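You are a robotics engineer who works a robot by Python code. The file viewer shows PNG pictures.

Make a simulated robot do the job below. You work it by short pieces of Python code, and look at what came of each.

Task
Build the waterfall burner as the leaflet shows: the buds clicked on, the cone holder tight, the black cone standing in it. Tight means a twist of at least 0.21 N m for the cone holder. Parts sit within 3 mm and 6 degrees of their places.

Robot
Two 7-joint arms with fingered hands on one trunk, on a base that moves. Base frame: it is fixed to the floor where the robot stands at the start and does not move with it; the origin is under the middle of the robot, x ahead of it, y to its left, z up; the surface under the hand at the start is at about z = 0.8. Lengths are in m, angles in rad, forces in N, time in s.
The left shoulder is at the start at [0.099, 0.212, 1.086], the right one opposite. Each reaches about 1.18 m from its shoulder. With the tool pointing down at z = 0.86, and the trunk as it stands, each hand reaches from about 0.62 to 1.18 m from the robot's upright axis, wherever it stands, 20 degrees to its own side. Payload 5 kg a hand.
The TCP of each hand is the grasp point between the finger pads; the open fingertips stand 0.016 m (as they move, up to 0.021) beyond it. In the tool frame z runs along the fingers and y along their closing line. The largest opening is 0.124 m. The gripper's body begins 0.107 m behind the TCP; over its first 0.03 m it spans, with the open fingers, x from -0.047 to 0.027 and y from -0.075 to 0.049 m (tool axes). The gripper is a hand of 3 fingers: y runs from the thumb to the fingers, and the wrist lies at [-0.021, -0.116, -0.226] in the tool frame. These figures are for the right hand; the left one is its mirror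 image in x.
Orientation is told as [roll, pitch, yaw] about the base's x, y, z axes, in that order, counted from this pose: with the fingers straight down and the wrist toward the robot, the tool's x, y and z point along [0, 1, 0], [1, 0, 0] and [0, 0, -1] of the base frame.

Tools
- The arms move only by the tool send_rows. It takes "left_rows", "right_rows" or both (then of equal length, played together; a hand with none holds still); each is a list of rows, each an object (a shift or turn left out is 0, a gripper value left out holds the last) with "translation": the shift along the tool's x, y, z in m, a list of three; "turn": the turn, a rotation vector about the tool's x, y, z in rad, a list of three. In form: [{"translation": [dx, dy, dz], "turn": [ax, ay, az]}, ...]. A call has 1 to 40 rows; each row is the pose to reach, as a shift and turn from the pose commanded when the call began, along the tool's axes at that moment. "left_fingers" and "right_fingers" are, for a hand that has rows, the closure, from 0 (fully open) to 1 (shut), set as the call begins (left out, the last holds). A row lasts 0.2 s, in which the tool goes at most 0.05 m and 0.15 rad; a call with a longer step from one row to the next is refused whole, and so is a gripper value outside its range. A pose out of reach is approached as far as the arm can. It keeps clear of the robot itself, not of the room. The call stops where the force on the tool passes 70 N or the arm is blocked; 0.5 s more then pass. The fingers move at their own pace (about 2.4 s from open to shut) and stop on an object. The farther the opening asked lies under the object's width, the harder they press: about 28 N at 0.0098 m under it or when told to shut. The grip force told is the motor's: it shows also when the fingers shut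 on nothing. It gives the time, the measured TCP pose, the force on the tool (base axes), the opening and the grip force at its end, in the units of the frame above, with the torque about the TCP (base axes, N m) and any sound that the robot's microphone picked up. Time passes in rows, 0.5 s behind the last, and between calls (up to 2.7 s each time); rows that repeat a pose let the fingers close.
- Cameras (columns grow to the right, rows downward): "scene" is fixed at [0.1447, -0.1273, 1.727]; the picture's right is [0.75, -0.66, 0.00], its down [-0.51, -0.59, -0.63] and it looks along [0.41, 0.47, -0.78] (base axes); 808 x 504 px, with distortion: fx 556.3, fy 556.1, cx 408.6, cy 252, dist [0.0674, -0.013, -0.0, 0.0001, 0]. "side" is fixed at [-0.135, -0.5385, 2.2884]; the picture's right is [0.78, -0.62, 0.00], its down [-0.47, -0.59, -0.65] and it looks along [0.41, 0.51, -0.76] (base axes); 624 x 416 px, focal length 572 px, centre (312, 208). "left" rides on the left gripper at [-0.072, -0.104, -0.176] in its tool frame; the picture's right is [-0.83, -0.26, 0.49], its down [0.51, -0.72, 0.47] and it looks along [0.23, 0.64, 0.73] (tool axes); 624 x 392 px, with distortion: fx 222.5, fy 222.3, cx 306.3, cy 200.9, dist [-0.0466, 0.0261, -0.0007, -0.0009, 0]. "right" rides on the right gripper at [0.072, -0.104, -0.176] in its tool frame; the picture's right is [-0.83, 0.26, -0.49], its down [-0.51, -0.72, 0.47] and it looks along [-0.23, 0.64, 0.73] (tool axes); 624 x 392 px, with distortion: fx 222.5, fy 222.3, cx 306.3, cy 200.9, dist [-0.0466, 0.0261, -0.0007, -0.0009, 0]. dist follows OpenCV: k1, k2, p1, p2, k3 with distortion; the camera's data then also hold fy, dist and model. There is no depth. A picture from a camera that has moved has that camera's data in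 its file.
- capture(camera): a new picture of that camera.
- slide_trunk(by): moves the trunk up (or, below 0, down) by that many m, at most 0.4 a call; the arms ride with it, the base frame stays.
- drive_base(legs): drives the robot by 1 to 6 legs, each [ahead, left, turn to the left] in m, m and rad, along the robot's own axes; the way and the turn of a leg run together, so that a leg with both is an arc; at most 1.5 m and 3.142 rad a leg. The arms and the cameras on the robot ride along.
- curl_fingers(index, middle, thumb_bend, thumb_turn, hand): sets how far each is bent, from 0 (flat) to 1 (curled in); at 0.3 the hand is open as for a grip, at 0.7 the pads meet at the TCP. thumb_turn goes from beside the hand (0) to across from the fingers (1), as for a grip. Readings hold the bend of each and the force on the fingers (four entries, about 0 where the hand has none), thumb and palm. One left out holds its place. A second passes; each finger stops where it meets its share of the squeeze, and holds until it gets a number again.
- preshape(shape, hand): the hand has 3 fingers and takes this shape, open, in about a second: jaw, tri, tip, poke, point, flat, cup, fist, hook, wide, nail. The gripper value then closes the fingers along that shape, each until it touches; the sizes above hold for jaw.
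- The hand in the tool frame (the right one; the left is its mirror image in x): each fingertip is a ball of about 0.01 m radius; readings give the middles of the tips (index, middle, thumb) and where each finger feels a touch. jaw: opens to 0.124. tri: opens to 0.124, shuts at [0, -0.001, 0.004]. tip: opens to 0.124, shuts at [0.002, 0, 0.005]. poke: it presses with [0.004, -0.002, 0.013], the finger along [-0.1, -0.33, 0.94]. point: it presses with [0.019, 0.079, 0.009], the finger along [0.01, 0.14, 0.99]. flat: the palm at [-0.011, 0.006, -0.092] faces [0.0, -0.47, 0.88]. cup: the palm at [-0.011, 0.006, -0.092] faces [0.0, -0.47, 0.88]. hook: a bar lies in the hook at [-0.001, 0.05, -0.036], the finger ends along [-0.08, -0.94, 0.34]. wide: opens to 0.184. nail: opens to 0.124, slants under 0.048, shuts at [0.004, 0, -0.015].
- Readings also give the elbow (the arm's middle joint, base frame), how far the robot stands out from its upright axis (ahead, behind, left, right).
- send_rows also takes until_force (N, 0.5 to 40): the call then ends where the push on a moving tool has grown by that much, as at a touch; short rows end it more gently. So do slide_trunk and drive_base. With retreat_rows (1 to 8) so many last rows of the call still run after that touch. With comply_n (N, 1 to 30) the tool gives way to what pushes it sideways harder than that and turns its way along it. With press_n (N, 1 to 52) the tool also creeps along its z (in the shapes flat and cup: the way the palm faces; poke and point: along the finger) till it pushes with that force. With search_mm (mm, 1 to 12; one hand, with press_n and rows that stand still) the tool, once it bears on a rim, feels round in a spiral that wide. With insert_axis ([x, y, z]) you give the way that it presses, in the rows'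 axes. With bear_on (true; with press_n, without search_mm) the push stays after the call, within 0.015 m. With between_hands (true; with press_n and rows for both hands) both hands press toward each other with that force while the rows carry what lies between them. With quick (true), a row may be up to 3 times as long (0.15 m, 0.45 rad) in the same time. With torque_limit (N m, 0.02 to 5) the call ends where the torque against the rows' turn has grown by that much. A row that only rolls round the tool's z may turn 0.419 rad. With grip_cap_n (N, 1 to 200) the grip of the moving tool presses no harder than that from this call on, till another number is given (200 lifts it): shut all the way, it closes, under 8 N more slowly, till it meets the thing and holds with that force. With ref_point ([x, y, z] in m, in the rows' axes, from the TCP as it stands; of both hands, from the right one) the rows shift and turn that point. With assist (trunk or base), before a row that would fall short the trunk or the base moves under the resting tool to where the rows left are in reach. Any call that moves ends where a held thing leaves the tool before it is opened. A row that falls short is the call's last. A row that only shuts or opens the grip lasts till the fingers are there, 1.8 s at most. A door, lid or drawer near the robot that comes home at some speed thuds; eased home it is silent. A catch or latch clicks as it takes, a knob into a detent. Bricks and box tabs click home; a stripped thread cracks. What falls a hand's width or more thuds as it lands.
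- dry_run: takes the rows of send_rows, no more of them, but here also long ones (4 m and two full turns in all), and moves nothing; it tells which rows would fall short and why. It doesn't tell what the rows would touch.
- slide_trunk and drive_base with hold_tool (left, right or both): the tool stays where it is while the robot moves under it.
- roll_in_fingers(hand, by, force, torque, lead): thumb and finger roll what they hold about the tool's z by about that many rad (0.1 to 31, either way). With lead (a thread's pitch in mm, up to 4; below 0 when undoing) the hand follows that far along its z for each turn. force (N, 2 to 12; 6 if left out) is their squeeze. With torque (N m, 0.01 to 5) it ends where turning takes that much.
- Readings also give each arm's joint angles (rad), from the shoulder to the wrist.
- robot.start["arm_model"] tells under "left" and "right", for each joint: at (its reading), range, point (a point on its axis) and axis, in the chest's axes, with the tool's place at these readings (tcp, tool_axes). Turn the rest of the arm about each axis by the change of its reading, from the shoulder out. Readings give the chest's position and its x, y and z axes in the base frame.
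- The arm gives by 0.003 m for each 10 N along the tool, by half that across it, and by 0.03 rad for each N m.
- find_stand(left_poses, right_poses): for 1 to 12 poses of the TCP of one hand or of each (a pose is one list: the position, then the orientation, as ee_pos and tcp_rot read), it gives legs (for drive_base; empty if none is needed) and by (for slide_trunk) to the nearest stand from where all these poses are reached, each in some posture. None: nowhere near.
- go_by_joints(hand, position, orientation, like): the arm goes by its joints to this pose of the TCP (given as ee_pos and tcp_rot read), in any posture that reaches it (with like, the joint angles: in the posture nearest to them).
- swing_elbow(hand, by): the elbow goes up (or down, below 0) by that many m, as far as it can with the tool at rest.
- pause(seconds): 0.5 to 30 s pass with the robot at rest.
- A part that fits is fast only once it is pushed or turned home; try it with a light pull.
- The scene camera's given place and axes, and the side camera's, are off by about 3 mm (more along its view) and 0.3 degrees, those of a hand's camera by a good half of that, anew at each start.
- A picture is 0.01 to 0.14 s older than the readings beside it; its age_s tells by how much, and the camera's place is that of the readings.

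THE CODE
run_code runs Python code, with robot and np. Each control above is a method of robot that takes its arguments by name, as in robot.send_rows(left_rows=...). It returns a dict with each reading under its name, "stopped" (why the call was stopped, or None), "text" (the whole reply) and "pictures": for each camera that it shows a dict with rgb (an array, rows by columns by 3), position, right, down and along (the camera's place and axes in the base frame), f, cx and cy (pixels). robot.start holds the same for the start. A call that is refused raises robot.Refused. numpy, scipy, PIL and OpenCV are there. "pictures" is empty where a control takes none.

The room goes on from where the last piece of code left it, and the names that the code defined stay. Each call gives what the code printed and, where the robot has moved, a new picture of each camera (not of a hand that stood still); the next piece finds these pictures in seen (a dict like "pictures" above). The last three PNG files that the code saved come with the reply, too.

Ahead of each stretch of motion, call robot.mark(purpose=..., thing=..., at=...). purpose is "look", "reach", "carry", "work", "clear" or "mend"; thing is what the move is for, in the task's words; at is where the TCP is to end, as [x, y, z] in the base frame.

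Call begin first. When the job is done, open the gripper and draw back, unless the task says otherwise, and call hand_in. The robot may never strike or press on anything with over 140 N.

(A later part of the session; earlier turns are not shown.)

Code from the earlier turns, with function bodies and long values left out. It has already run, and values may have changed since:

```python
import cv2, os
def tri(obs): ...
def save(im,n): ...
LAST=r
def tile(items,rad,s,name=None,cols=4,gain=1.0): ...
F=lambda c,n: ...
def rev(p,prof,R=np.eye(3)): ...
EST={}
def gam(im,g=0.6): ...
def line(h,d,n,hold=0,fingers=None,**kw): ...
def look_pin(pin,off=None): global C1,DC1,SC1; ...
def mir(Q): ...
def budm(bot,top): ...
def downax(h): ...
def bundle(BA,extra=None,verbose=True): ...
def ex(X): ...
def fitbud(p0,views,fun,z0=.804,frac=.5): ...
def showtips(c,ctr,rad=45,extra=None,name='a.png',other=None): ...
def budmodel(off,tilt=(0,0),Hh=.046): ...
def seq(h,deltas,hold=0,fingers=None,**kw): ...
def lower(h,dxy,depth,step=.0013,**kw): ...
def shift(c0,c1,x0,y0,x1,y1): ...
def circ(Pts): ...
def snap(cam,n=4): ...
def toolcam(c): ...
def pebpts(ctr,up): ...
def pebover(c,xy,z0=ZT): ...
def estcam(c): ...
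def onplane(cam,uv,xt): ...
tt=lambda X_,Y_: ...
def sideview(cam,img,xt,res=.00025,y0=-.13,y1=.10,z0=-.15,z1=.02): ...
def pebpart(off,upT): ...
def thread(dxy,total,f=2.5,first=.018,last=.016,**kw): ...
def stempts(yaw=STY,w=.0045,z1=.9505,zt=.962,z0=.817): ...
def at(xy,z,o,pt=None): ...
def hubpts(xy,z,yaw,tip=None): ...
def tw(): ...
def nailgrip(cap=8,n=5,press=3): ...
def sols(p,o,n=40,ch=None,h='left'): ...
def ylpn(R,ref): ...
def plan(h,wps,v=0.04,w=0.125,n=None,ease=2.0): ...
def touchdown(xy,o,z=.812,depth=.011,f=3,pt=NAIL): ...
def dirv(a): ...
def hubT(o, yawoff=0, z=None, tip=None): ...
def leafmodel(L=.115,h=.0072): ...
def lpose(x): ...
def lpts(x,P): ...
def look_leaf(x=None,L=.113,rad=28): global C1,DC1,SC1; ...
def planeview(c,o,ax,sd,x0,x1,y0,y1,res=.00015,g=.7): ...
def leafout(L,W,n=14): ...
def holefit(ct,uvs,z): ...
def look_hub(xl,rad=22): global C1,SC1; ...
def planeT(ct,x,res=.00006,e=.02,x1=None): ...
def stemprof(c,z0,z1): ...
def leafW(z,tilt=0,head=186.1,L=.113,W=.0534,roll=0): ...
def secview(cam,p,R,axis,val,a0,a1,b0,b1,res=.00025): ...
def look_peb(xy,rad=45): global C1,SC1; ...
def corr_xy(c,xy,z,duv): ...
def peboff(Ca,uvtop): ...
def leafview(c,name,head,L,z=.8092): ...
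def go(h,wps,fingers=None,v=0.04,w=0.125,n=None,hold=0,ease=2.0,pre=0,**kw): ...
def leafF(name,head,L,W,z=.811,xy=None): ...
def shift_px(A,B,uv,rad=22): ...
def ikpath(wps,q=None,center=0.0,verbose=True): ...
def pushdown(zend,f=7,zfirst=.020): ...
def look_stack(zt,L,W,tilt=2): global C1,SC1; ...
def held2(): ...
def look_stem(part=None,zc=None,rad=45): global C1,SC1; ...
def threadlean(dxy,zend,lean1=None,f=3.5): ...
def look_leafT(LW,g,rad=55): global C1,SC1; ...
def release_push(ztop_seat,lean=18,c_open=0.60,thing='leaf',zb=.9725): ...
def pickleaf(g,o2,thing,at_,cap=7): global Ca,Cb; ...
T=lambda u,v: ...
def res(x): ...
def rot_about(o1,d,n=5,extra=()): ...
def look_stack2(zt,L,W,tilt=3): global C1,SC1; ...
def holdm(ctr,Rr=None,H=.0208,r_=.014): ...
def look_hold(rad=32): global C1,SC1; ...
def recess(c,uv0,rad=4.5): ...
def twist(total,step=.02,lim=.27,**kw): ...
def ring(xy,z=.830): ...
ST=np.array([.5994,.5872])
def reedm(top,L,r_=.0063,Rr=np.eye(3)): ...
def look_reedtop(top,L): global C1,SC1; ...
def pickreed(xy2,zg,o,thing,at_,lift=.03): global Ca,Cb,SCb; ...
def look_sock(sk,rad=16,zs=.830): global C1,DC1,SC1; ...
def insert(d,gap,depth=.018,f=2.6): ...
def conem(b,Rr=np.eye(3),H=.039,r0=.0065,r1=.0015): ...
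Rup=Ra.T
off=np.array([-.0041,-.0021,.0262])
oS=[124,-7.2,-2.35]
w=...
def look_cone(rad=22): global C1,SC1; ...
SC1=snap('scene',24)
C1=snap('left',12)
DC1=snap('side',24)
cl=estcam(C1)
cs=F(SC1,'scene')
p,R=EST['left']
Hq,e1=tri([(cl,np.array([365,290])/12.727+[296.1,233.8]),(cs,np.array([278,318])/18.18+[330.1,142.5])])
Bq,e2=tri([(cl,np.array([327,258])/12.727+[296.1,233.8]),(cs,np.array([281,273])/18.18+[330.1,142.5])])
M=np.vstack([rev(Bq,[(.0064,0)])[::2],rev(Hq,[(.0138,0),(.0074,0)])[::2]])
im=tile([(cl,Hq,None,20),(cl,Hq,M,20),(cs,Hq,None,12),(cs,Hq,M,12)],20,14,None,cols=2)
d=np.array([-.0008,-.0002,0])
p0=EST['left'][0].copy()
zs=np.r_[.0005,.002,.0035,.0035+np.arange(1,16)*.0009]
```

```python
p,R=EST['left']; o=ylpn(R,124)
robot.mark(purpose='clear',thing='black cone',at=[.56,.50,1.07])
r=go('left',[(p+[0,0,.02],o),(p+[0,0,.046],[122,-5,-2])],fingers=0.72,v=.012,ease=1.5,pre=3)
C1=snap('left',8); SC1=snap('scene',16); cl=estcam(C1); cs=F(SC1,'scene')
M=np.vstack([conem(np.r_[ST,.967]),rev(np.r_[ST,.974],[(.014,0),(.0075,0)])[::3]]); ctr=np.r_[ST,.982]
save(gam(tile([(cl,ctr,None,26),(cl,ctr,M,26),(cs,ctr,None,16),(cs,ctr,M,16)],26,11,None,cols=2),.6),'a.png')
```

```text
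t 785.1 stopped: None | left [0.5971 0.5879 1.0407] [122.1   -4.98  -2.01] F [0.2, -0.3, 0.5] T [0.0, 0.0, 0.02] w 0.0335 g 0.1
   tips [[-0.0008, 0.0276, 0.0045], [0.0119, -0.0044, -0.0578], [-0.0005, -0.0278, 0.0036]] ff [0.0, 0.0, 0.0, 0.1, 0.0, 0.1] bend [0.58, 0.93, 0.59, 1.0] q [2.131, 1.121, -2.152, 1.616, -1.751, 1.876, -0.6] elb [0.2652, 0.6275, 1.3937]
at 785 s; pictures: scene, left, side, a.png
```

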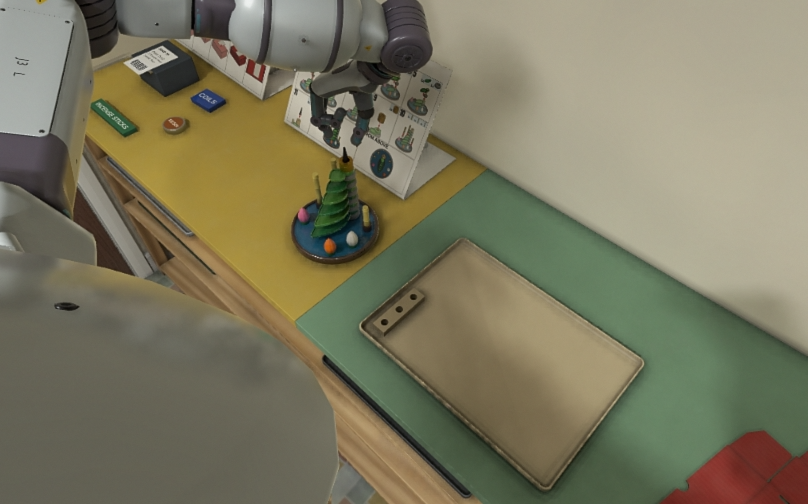

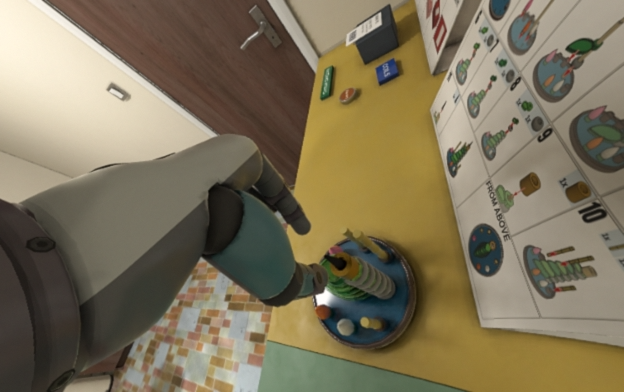

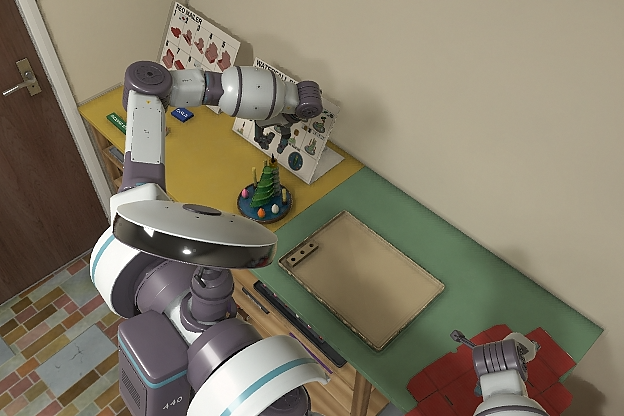

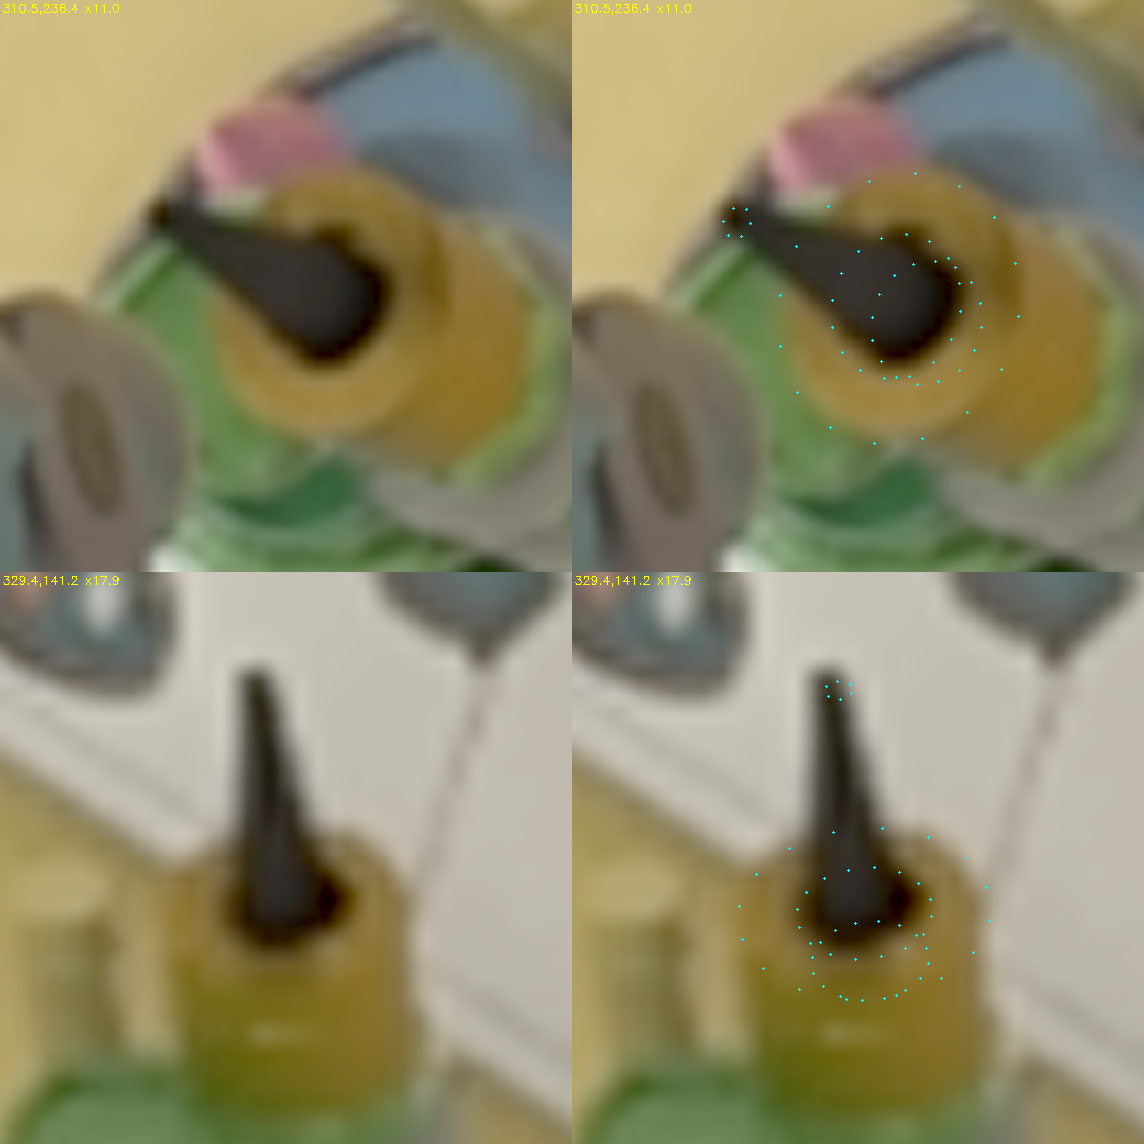

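```python
SC1=snap('scene',24); cs=F(SC1,'scene'); DC1=snap('side',24); cd=F(DC1,'side')
hd=185.1; a=np.r_[dirv(hd),0]; sd=np.cross([0,0,1],a)
zs=[.8378,.8615,.885,.9077,.931,.9542]; Ls=[.113,.099,.085,.071,.057,.046]; Ws=[.0534,.05,.046,.042,.037,.032]
ims=[]
for z,L in zip(zs,Ls):
    im=planeview(cs,np.r_[ST,z-.002],a,sd,-.02,.125,-.035,.035,res=.00025,g=.65)
    cv2.line(im,(0,140),(im.shape[1],140),(255,0,0),1); cv2.circle(im,(int((L+.02)/.00025),140),4,(0,255,255),1)
    ims.append(im)
save(np.vstack([np.hstack(ims[:2]),np.hstack(ims[2:4]),np.hstack(ims[4:])]),'a.png')
M=np.vstack([leafW(z,0,head=hd,L=L,W=W) for z,L,W in zip(zs,Ls,Ws)])
tips=np.array([np.r_[ST,z-.003]+a*L for z,L in zip(zs,Ls)])
ctr=np.r_[ST,.89]+a*.04
save(gam(tile([(cs,ctr,tips,50),(cd,ctr,tips,34)],50,8,None,cols=2),.65),'b.png')
```

```text
at 785 s; pictures: a.png, b.png
```

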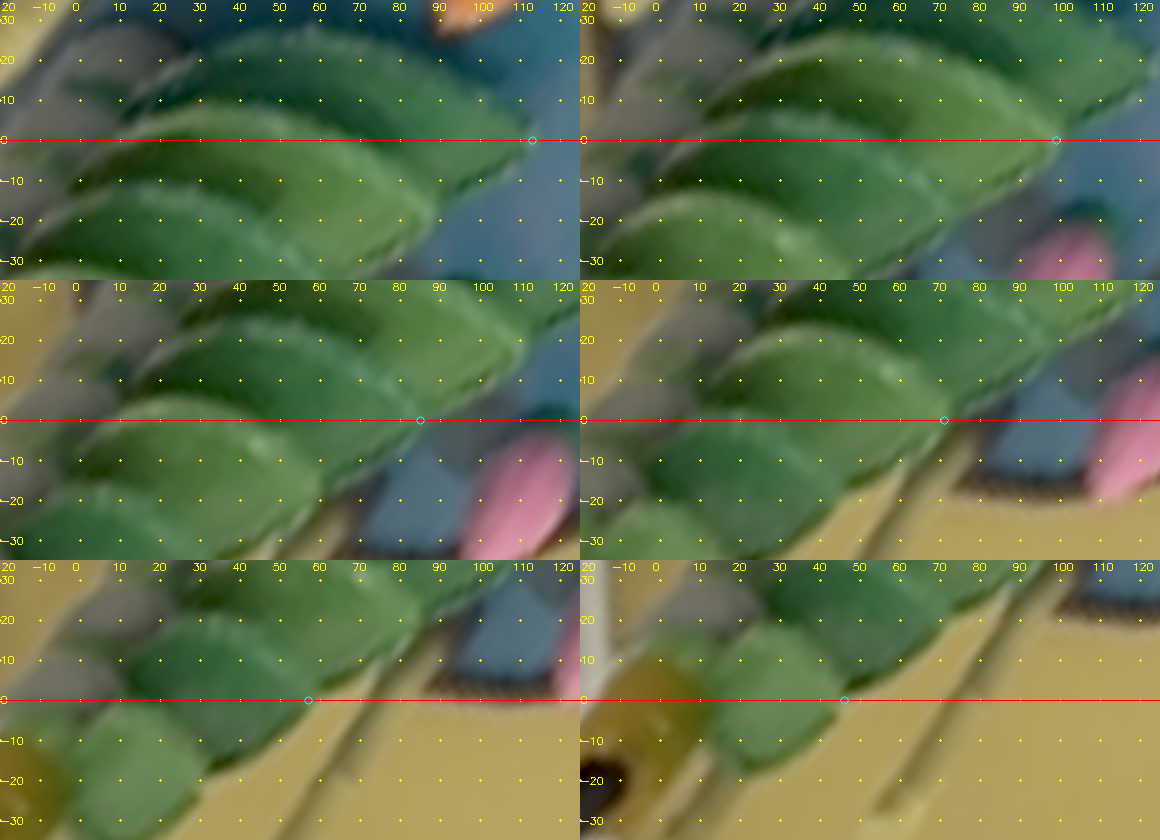

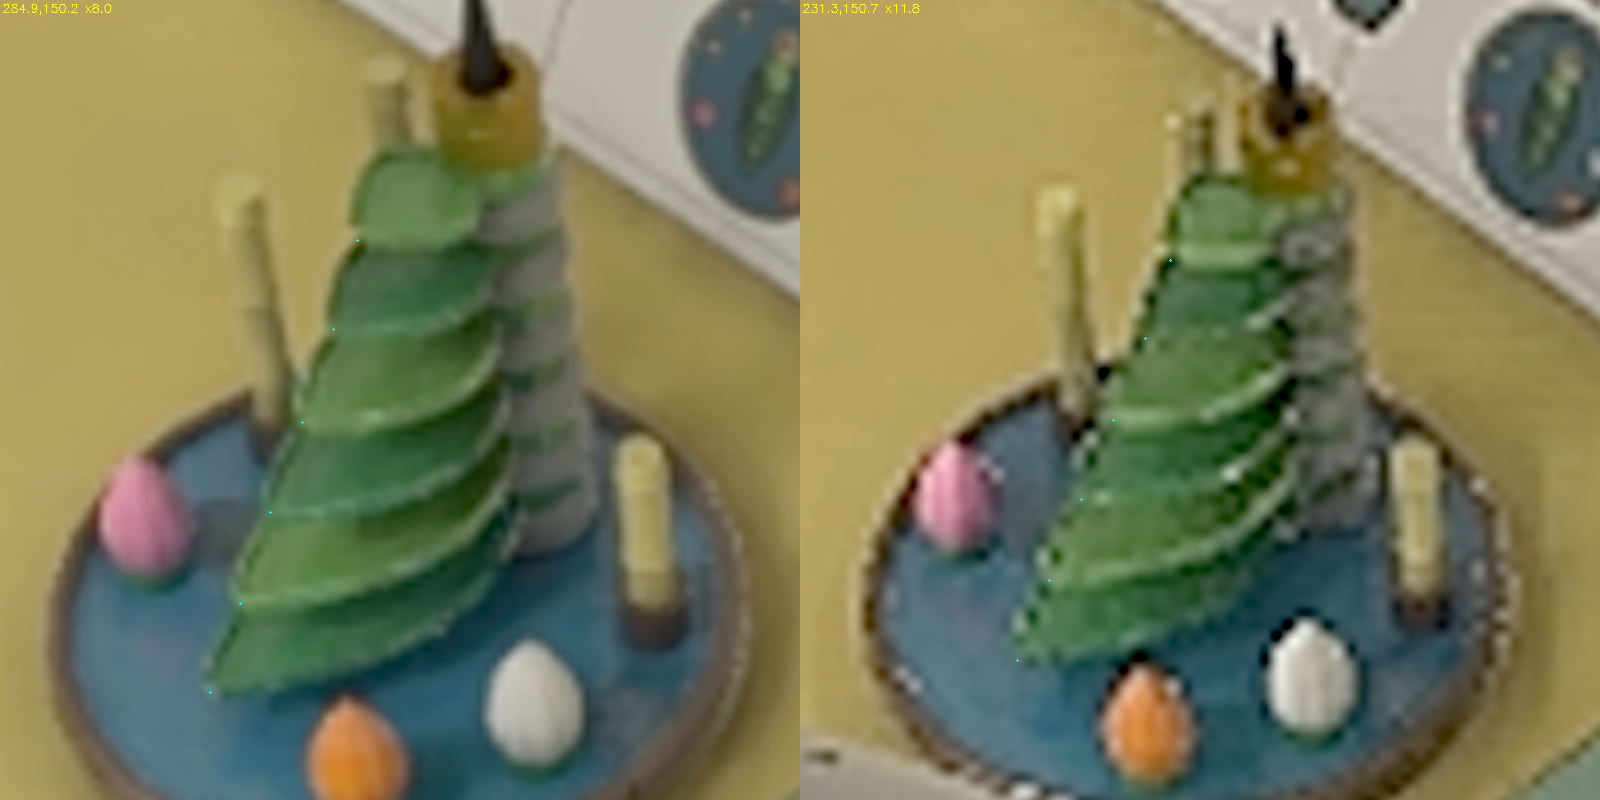

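```python
Cl=snap('left',10)
w=[(np.array([.575,.56,1.06]),[124,-2,-1]),(np.array([.50,.40,1.06]),[130,0,0])]
robot.mark(purpose='clear',thing='waterfall burner',at=[.50,.40,1.06])
r=go('left',w,fingers=0.0,v=.026,w=.1,ease=2.5,hold=1)
Cf=snap('left',10); Sf=snap('scene',20); Df=snap('side',12)
save(gam(np.hstack([tile([(Cl,(530,255),None)],85,4.6),tile([(Sf,(362,160),None)],105,4.6*85/105)[:782,:782]]),.8),'a.png')
print(LAST['text'][:400])
```

```text
t 787.7 stopped: None | left [0.4995 0.4018 1.0591] [130.23   0.34   0.  ] F [0.5, -0.2, -0.1] T [-0.02, -0.01, -0.01] w 0.1172 g 0.0
   tips [[-0.0002, 0.0708, 0.0032], [0.0133, -0.0039, -0.0569], [0.0002, -0.0727, 0.0018]] ff [0.0, 0.1, 0.1, 0.0, 0.0, 0.0] bend [0.3, 0.93, 0.34, 0.98] q [2.14, 1.086, -2.077, 2.066, -1.513, 1.946, 0.077] elb [0.2776, 0.6218, 1.4019]
t: 787.7
left_ee_pos: [0.4995, 0.4018, 1.0591]
left_tcp_rot: [-0.006, 0.0, 2.273]
left_force: [0.5, -0.2, -0.1]
left_torque: [-0.02, -0.01, -0.01]
left_grip_width: 0.1172
left_grasp_force: 0.0
left_shape: tip
left_bend: [0.3, 0.93, 0.34, 0.98]
left_finger forces: [0.0, 0.1, 0.1, 0.0, 0.0, 0.0]
left_fingertips: [[-0.0002, 0.0708, 0.0032], [0.0133, -0.0039, -0.0569], [0.0002, -0.0727, 0.0018]]
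left_
at 792 s; pictures: scene, left, side, a.png
```

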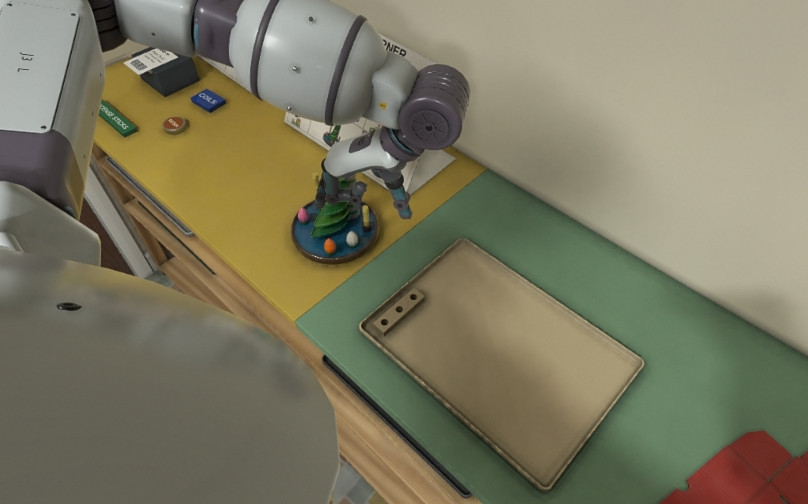

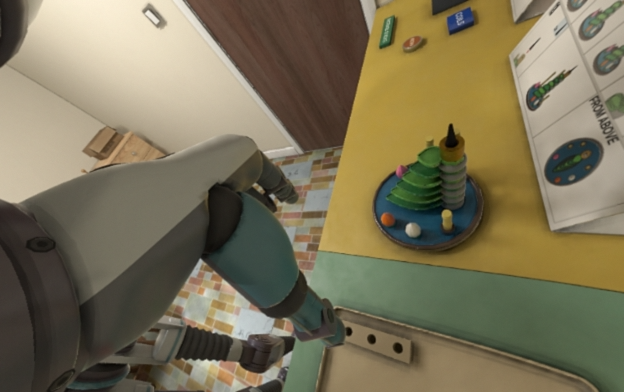

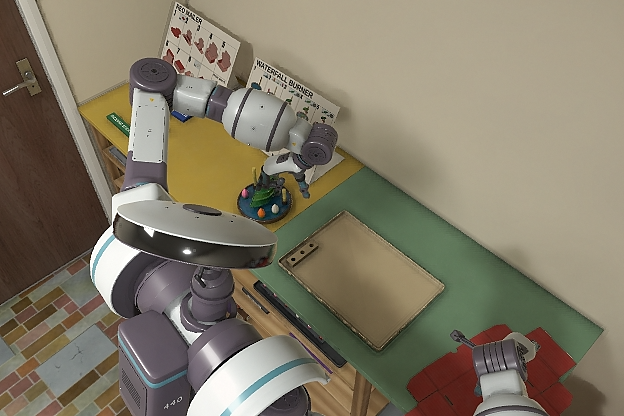

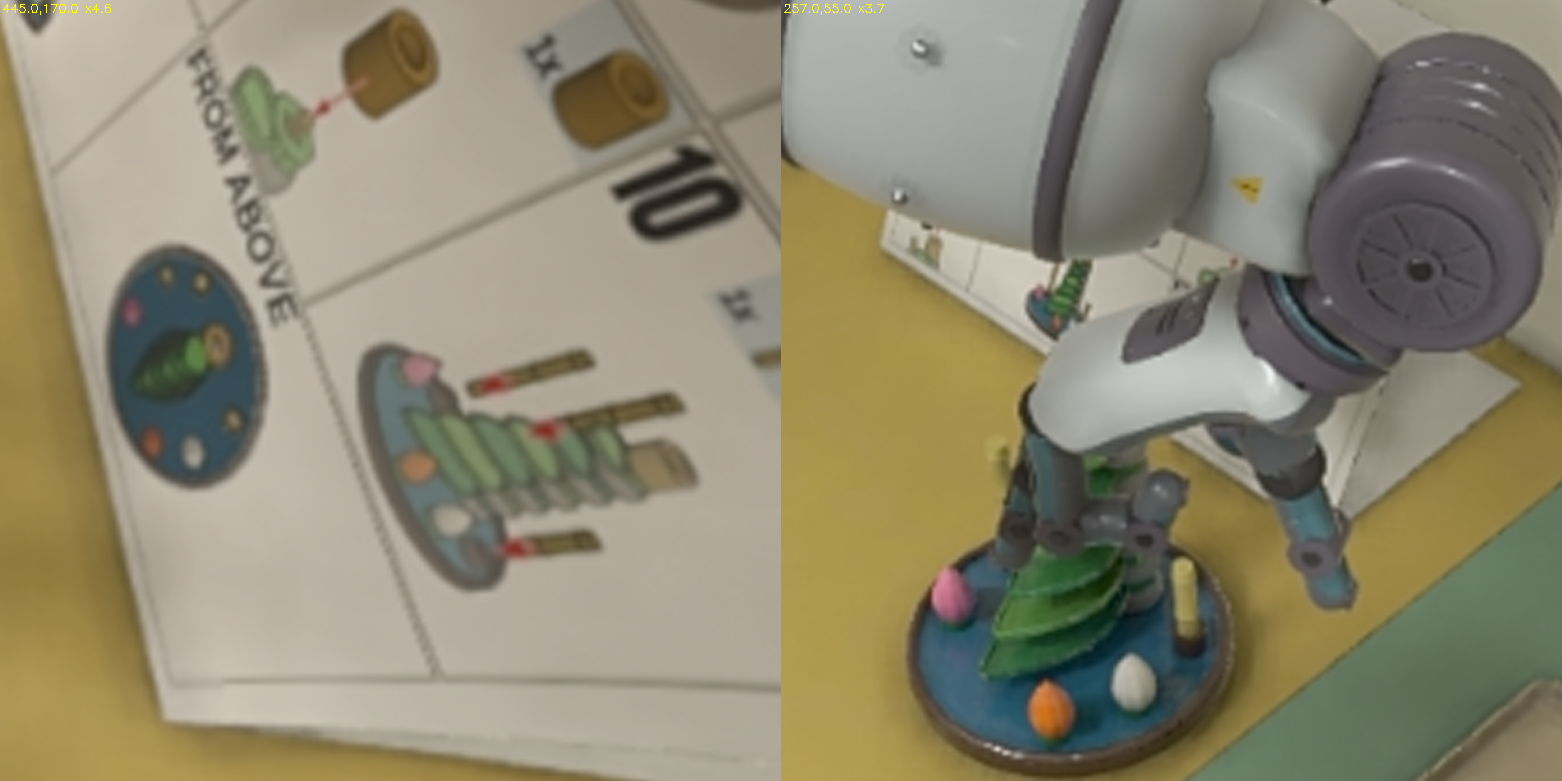

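```python
save(gam(tile([(Cf,(430,185),None)],72,6),.7),'a.png')
print(Cf.get('age_s'), LAST['right_ee_pos'], LAST['right_grip_width'])
```

```text
0.037 [0.5602, -0.3596, 1.0588] 0.1236
at 792 s; pictures: a.png
```

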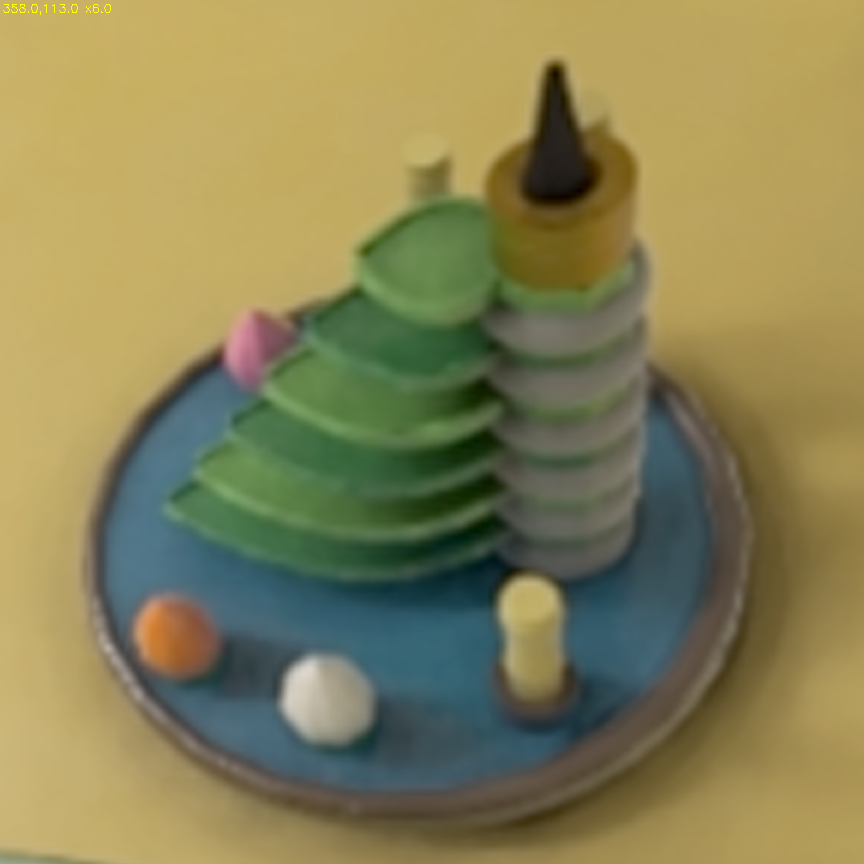

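Request:
hand_in()

```text
Handed in.
```

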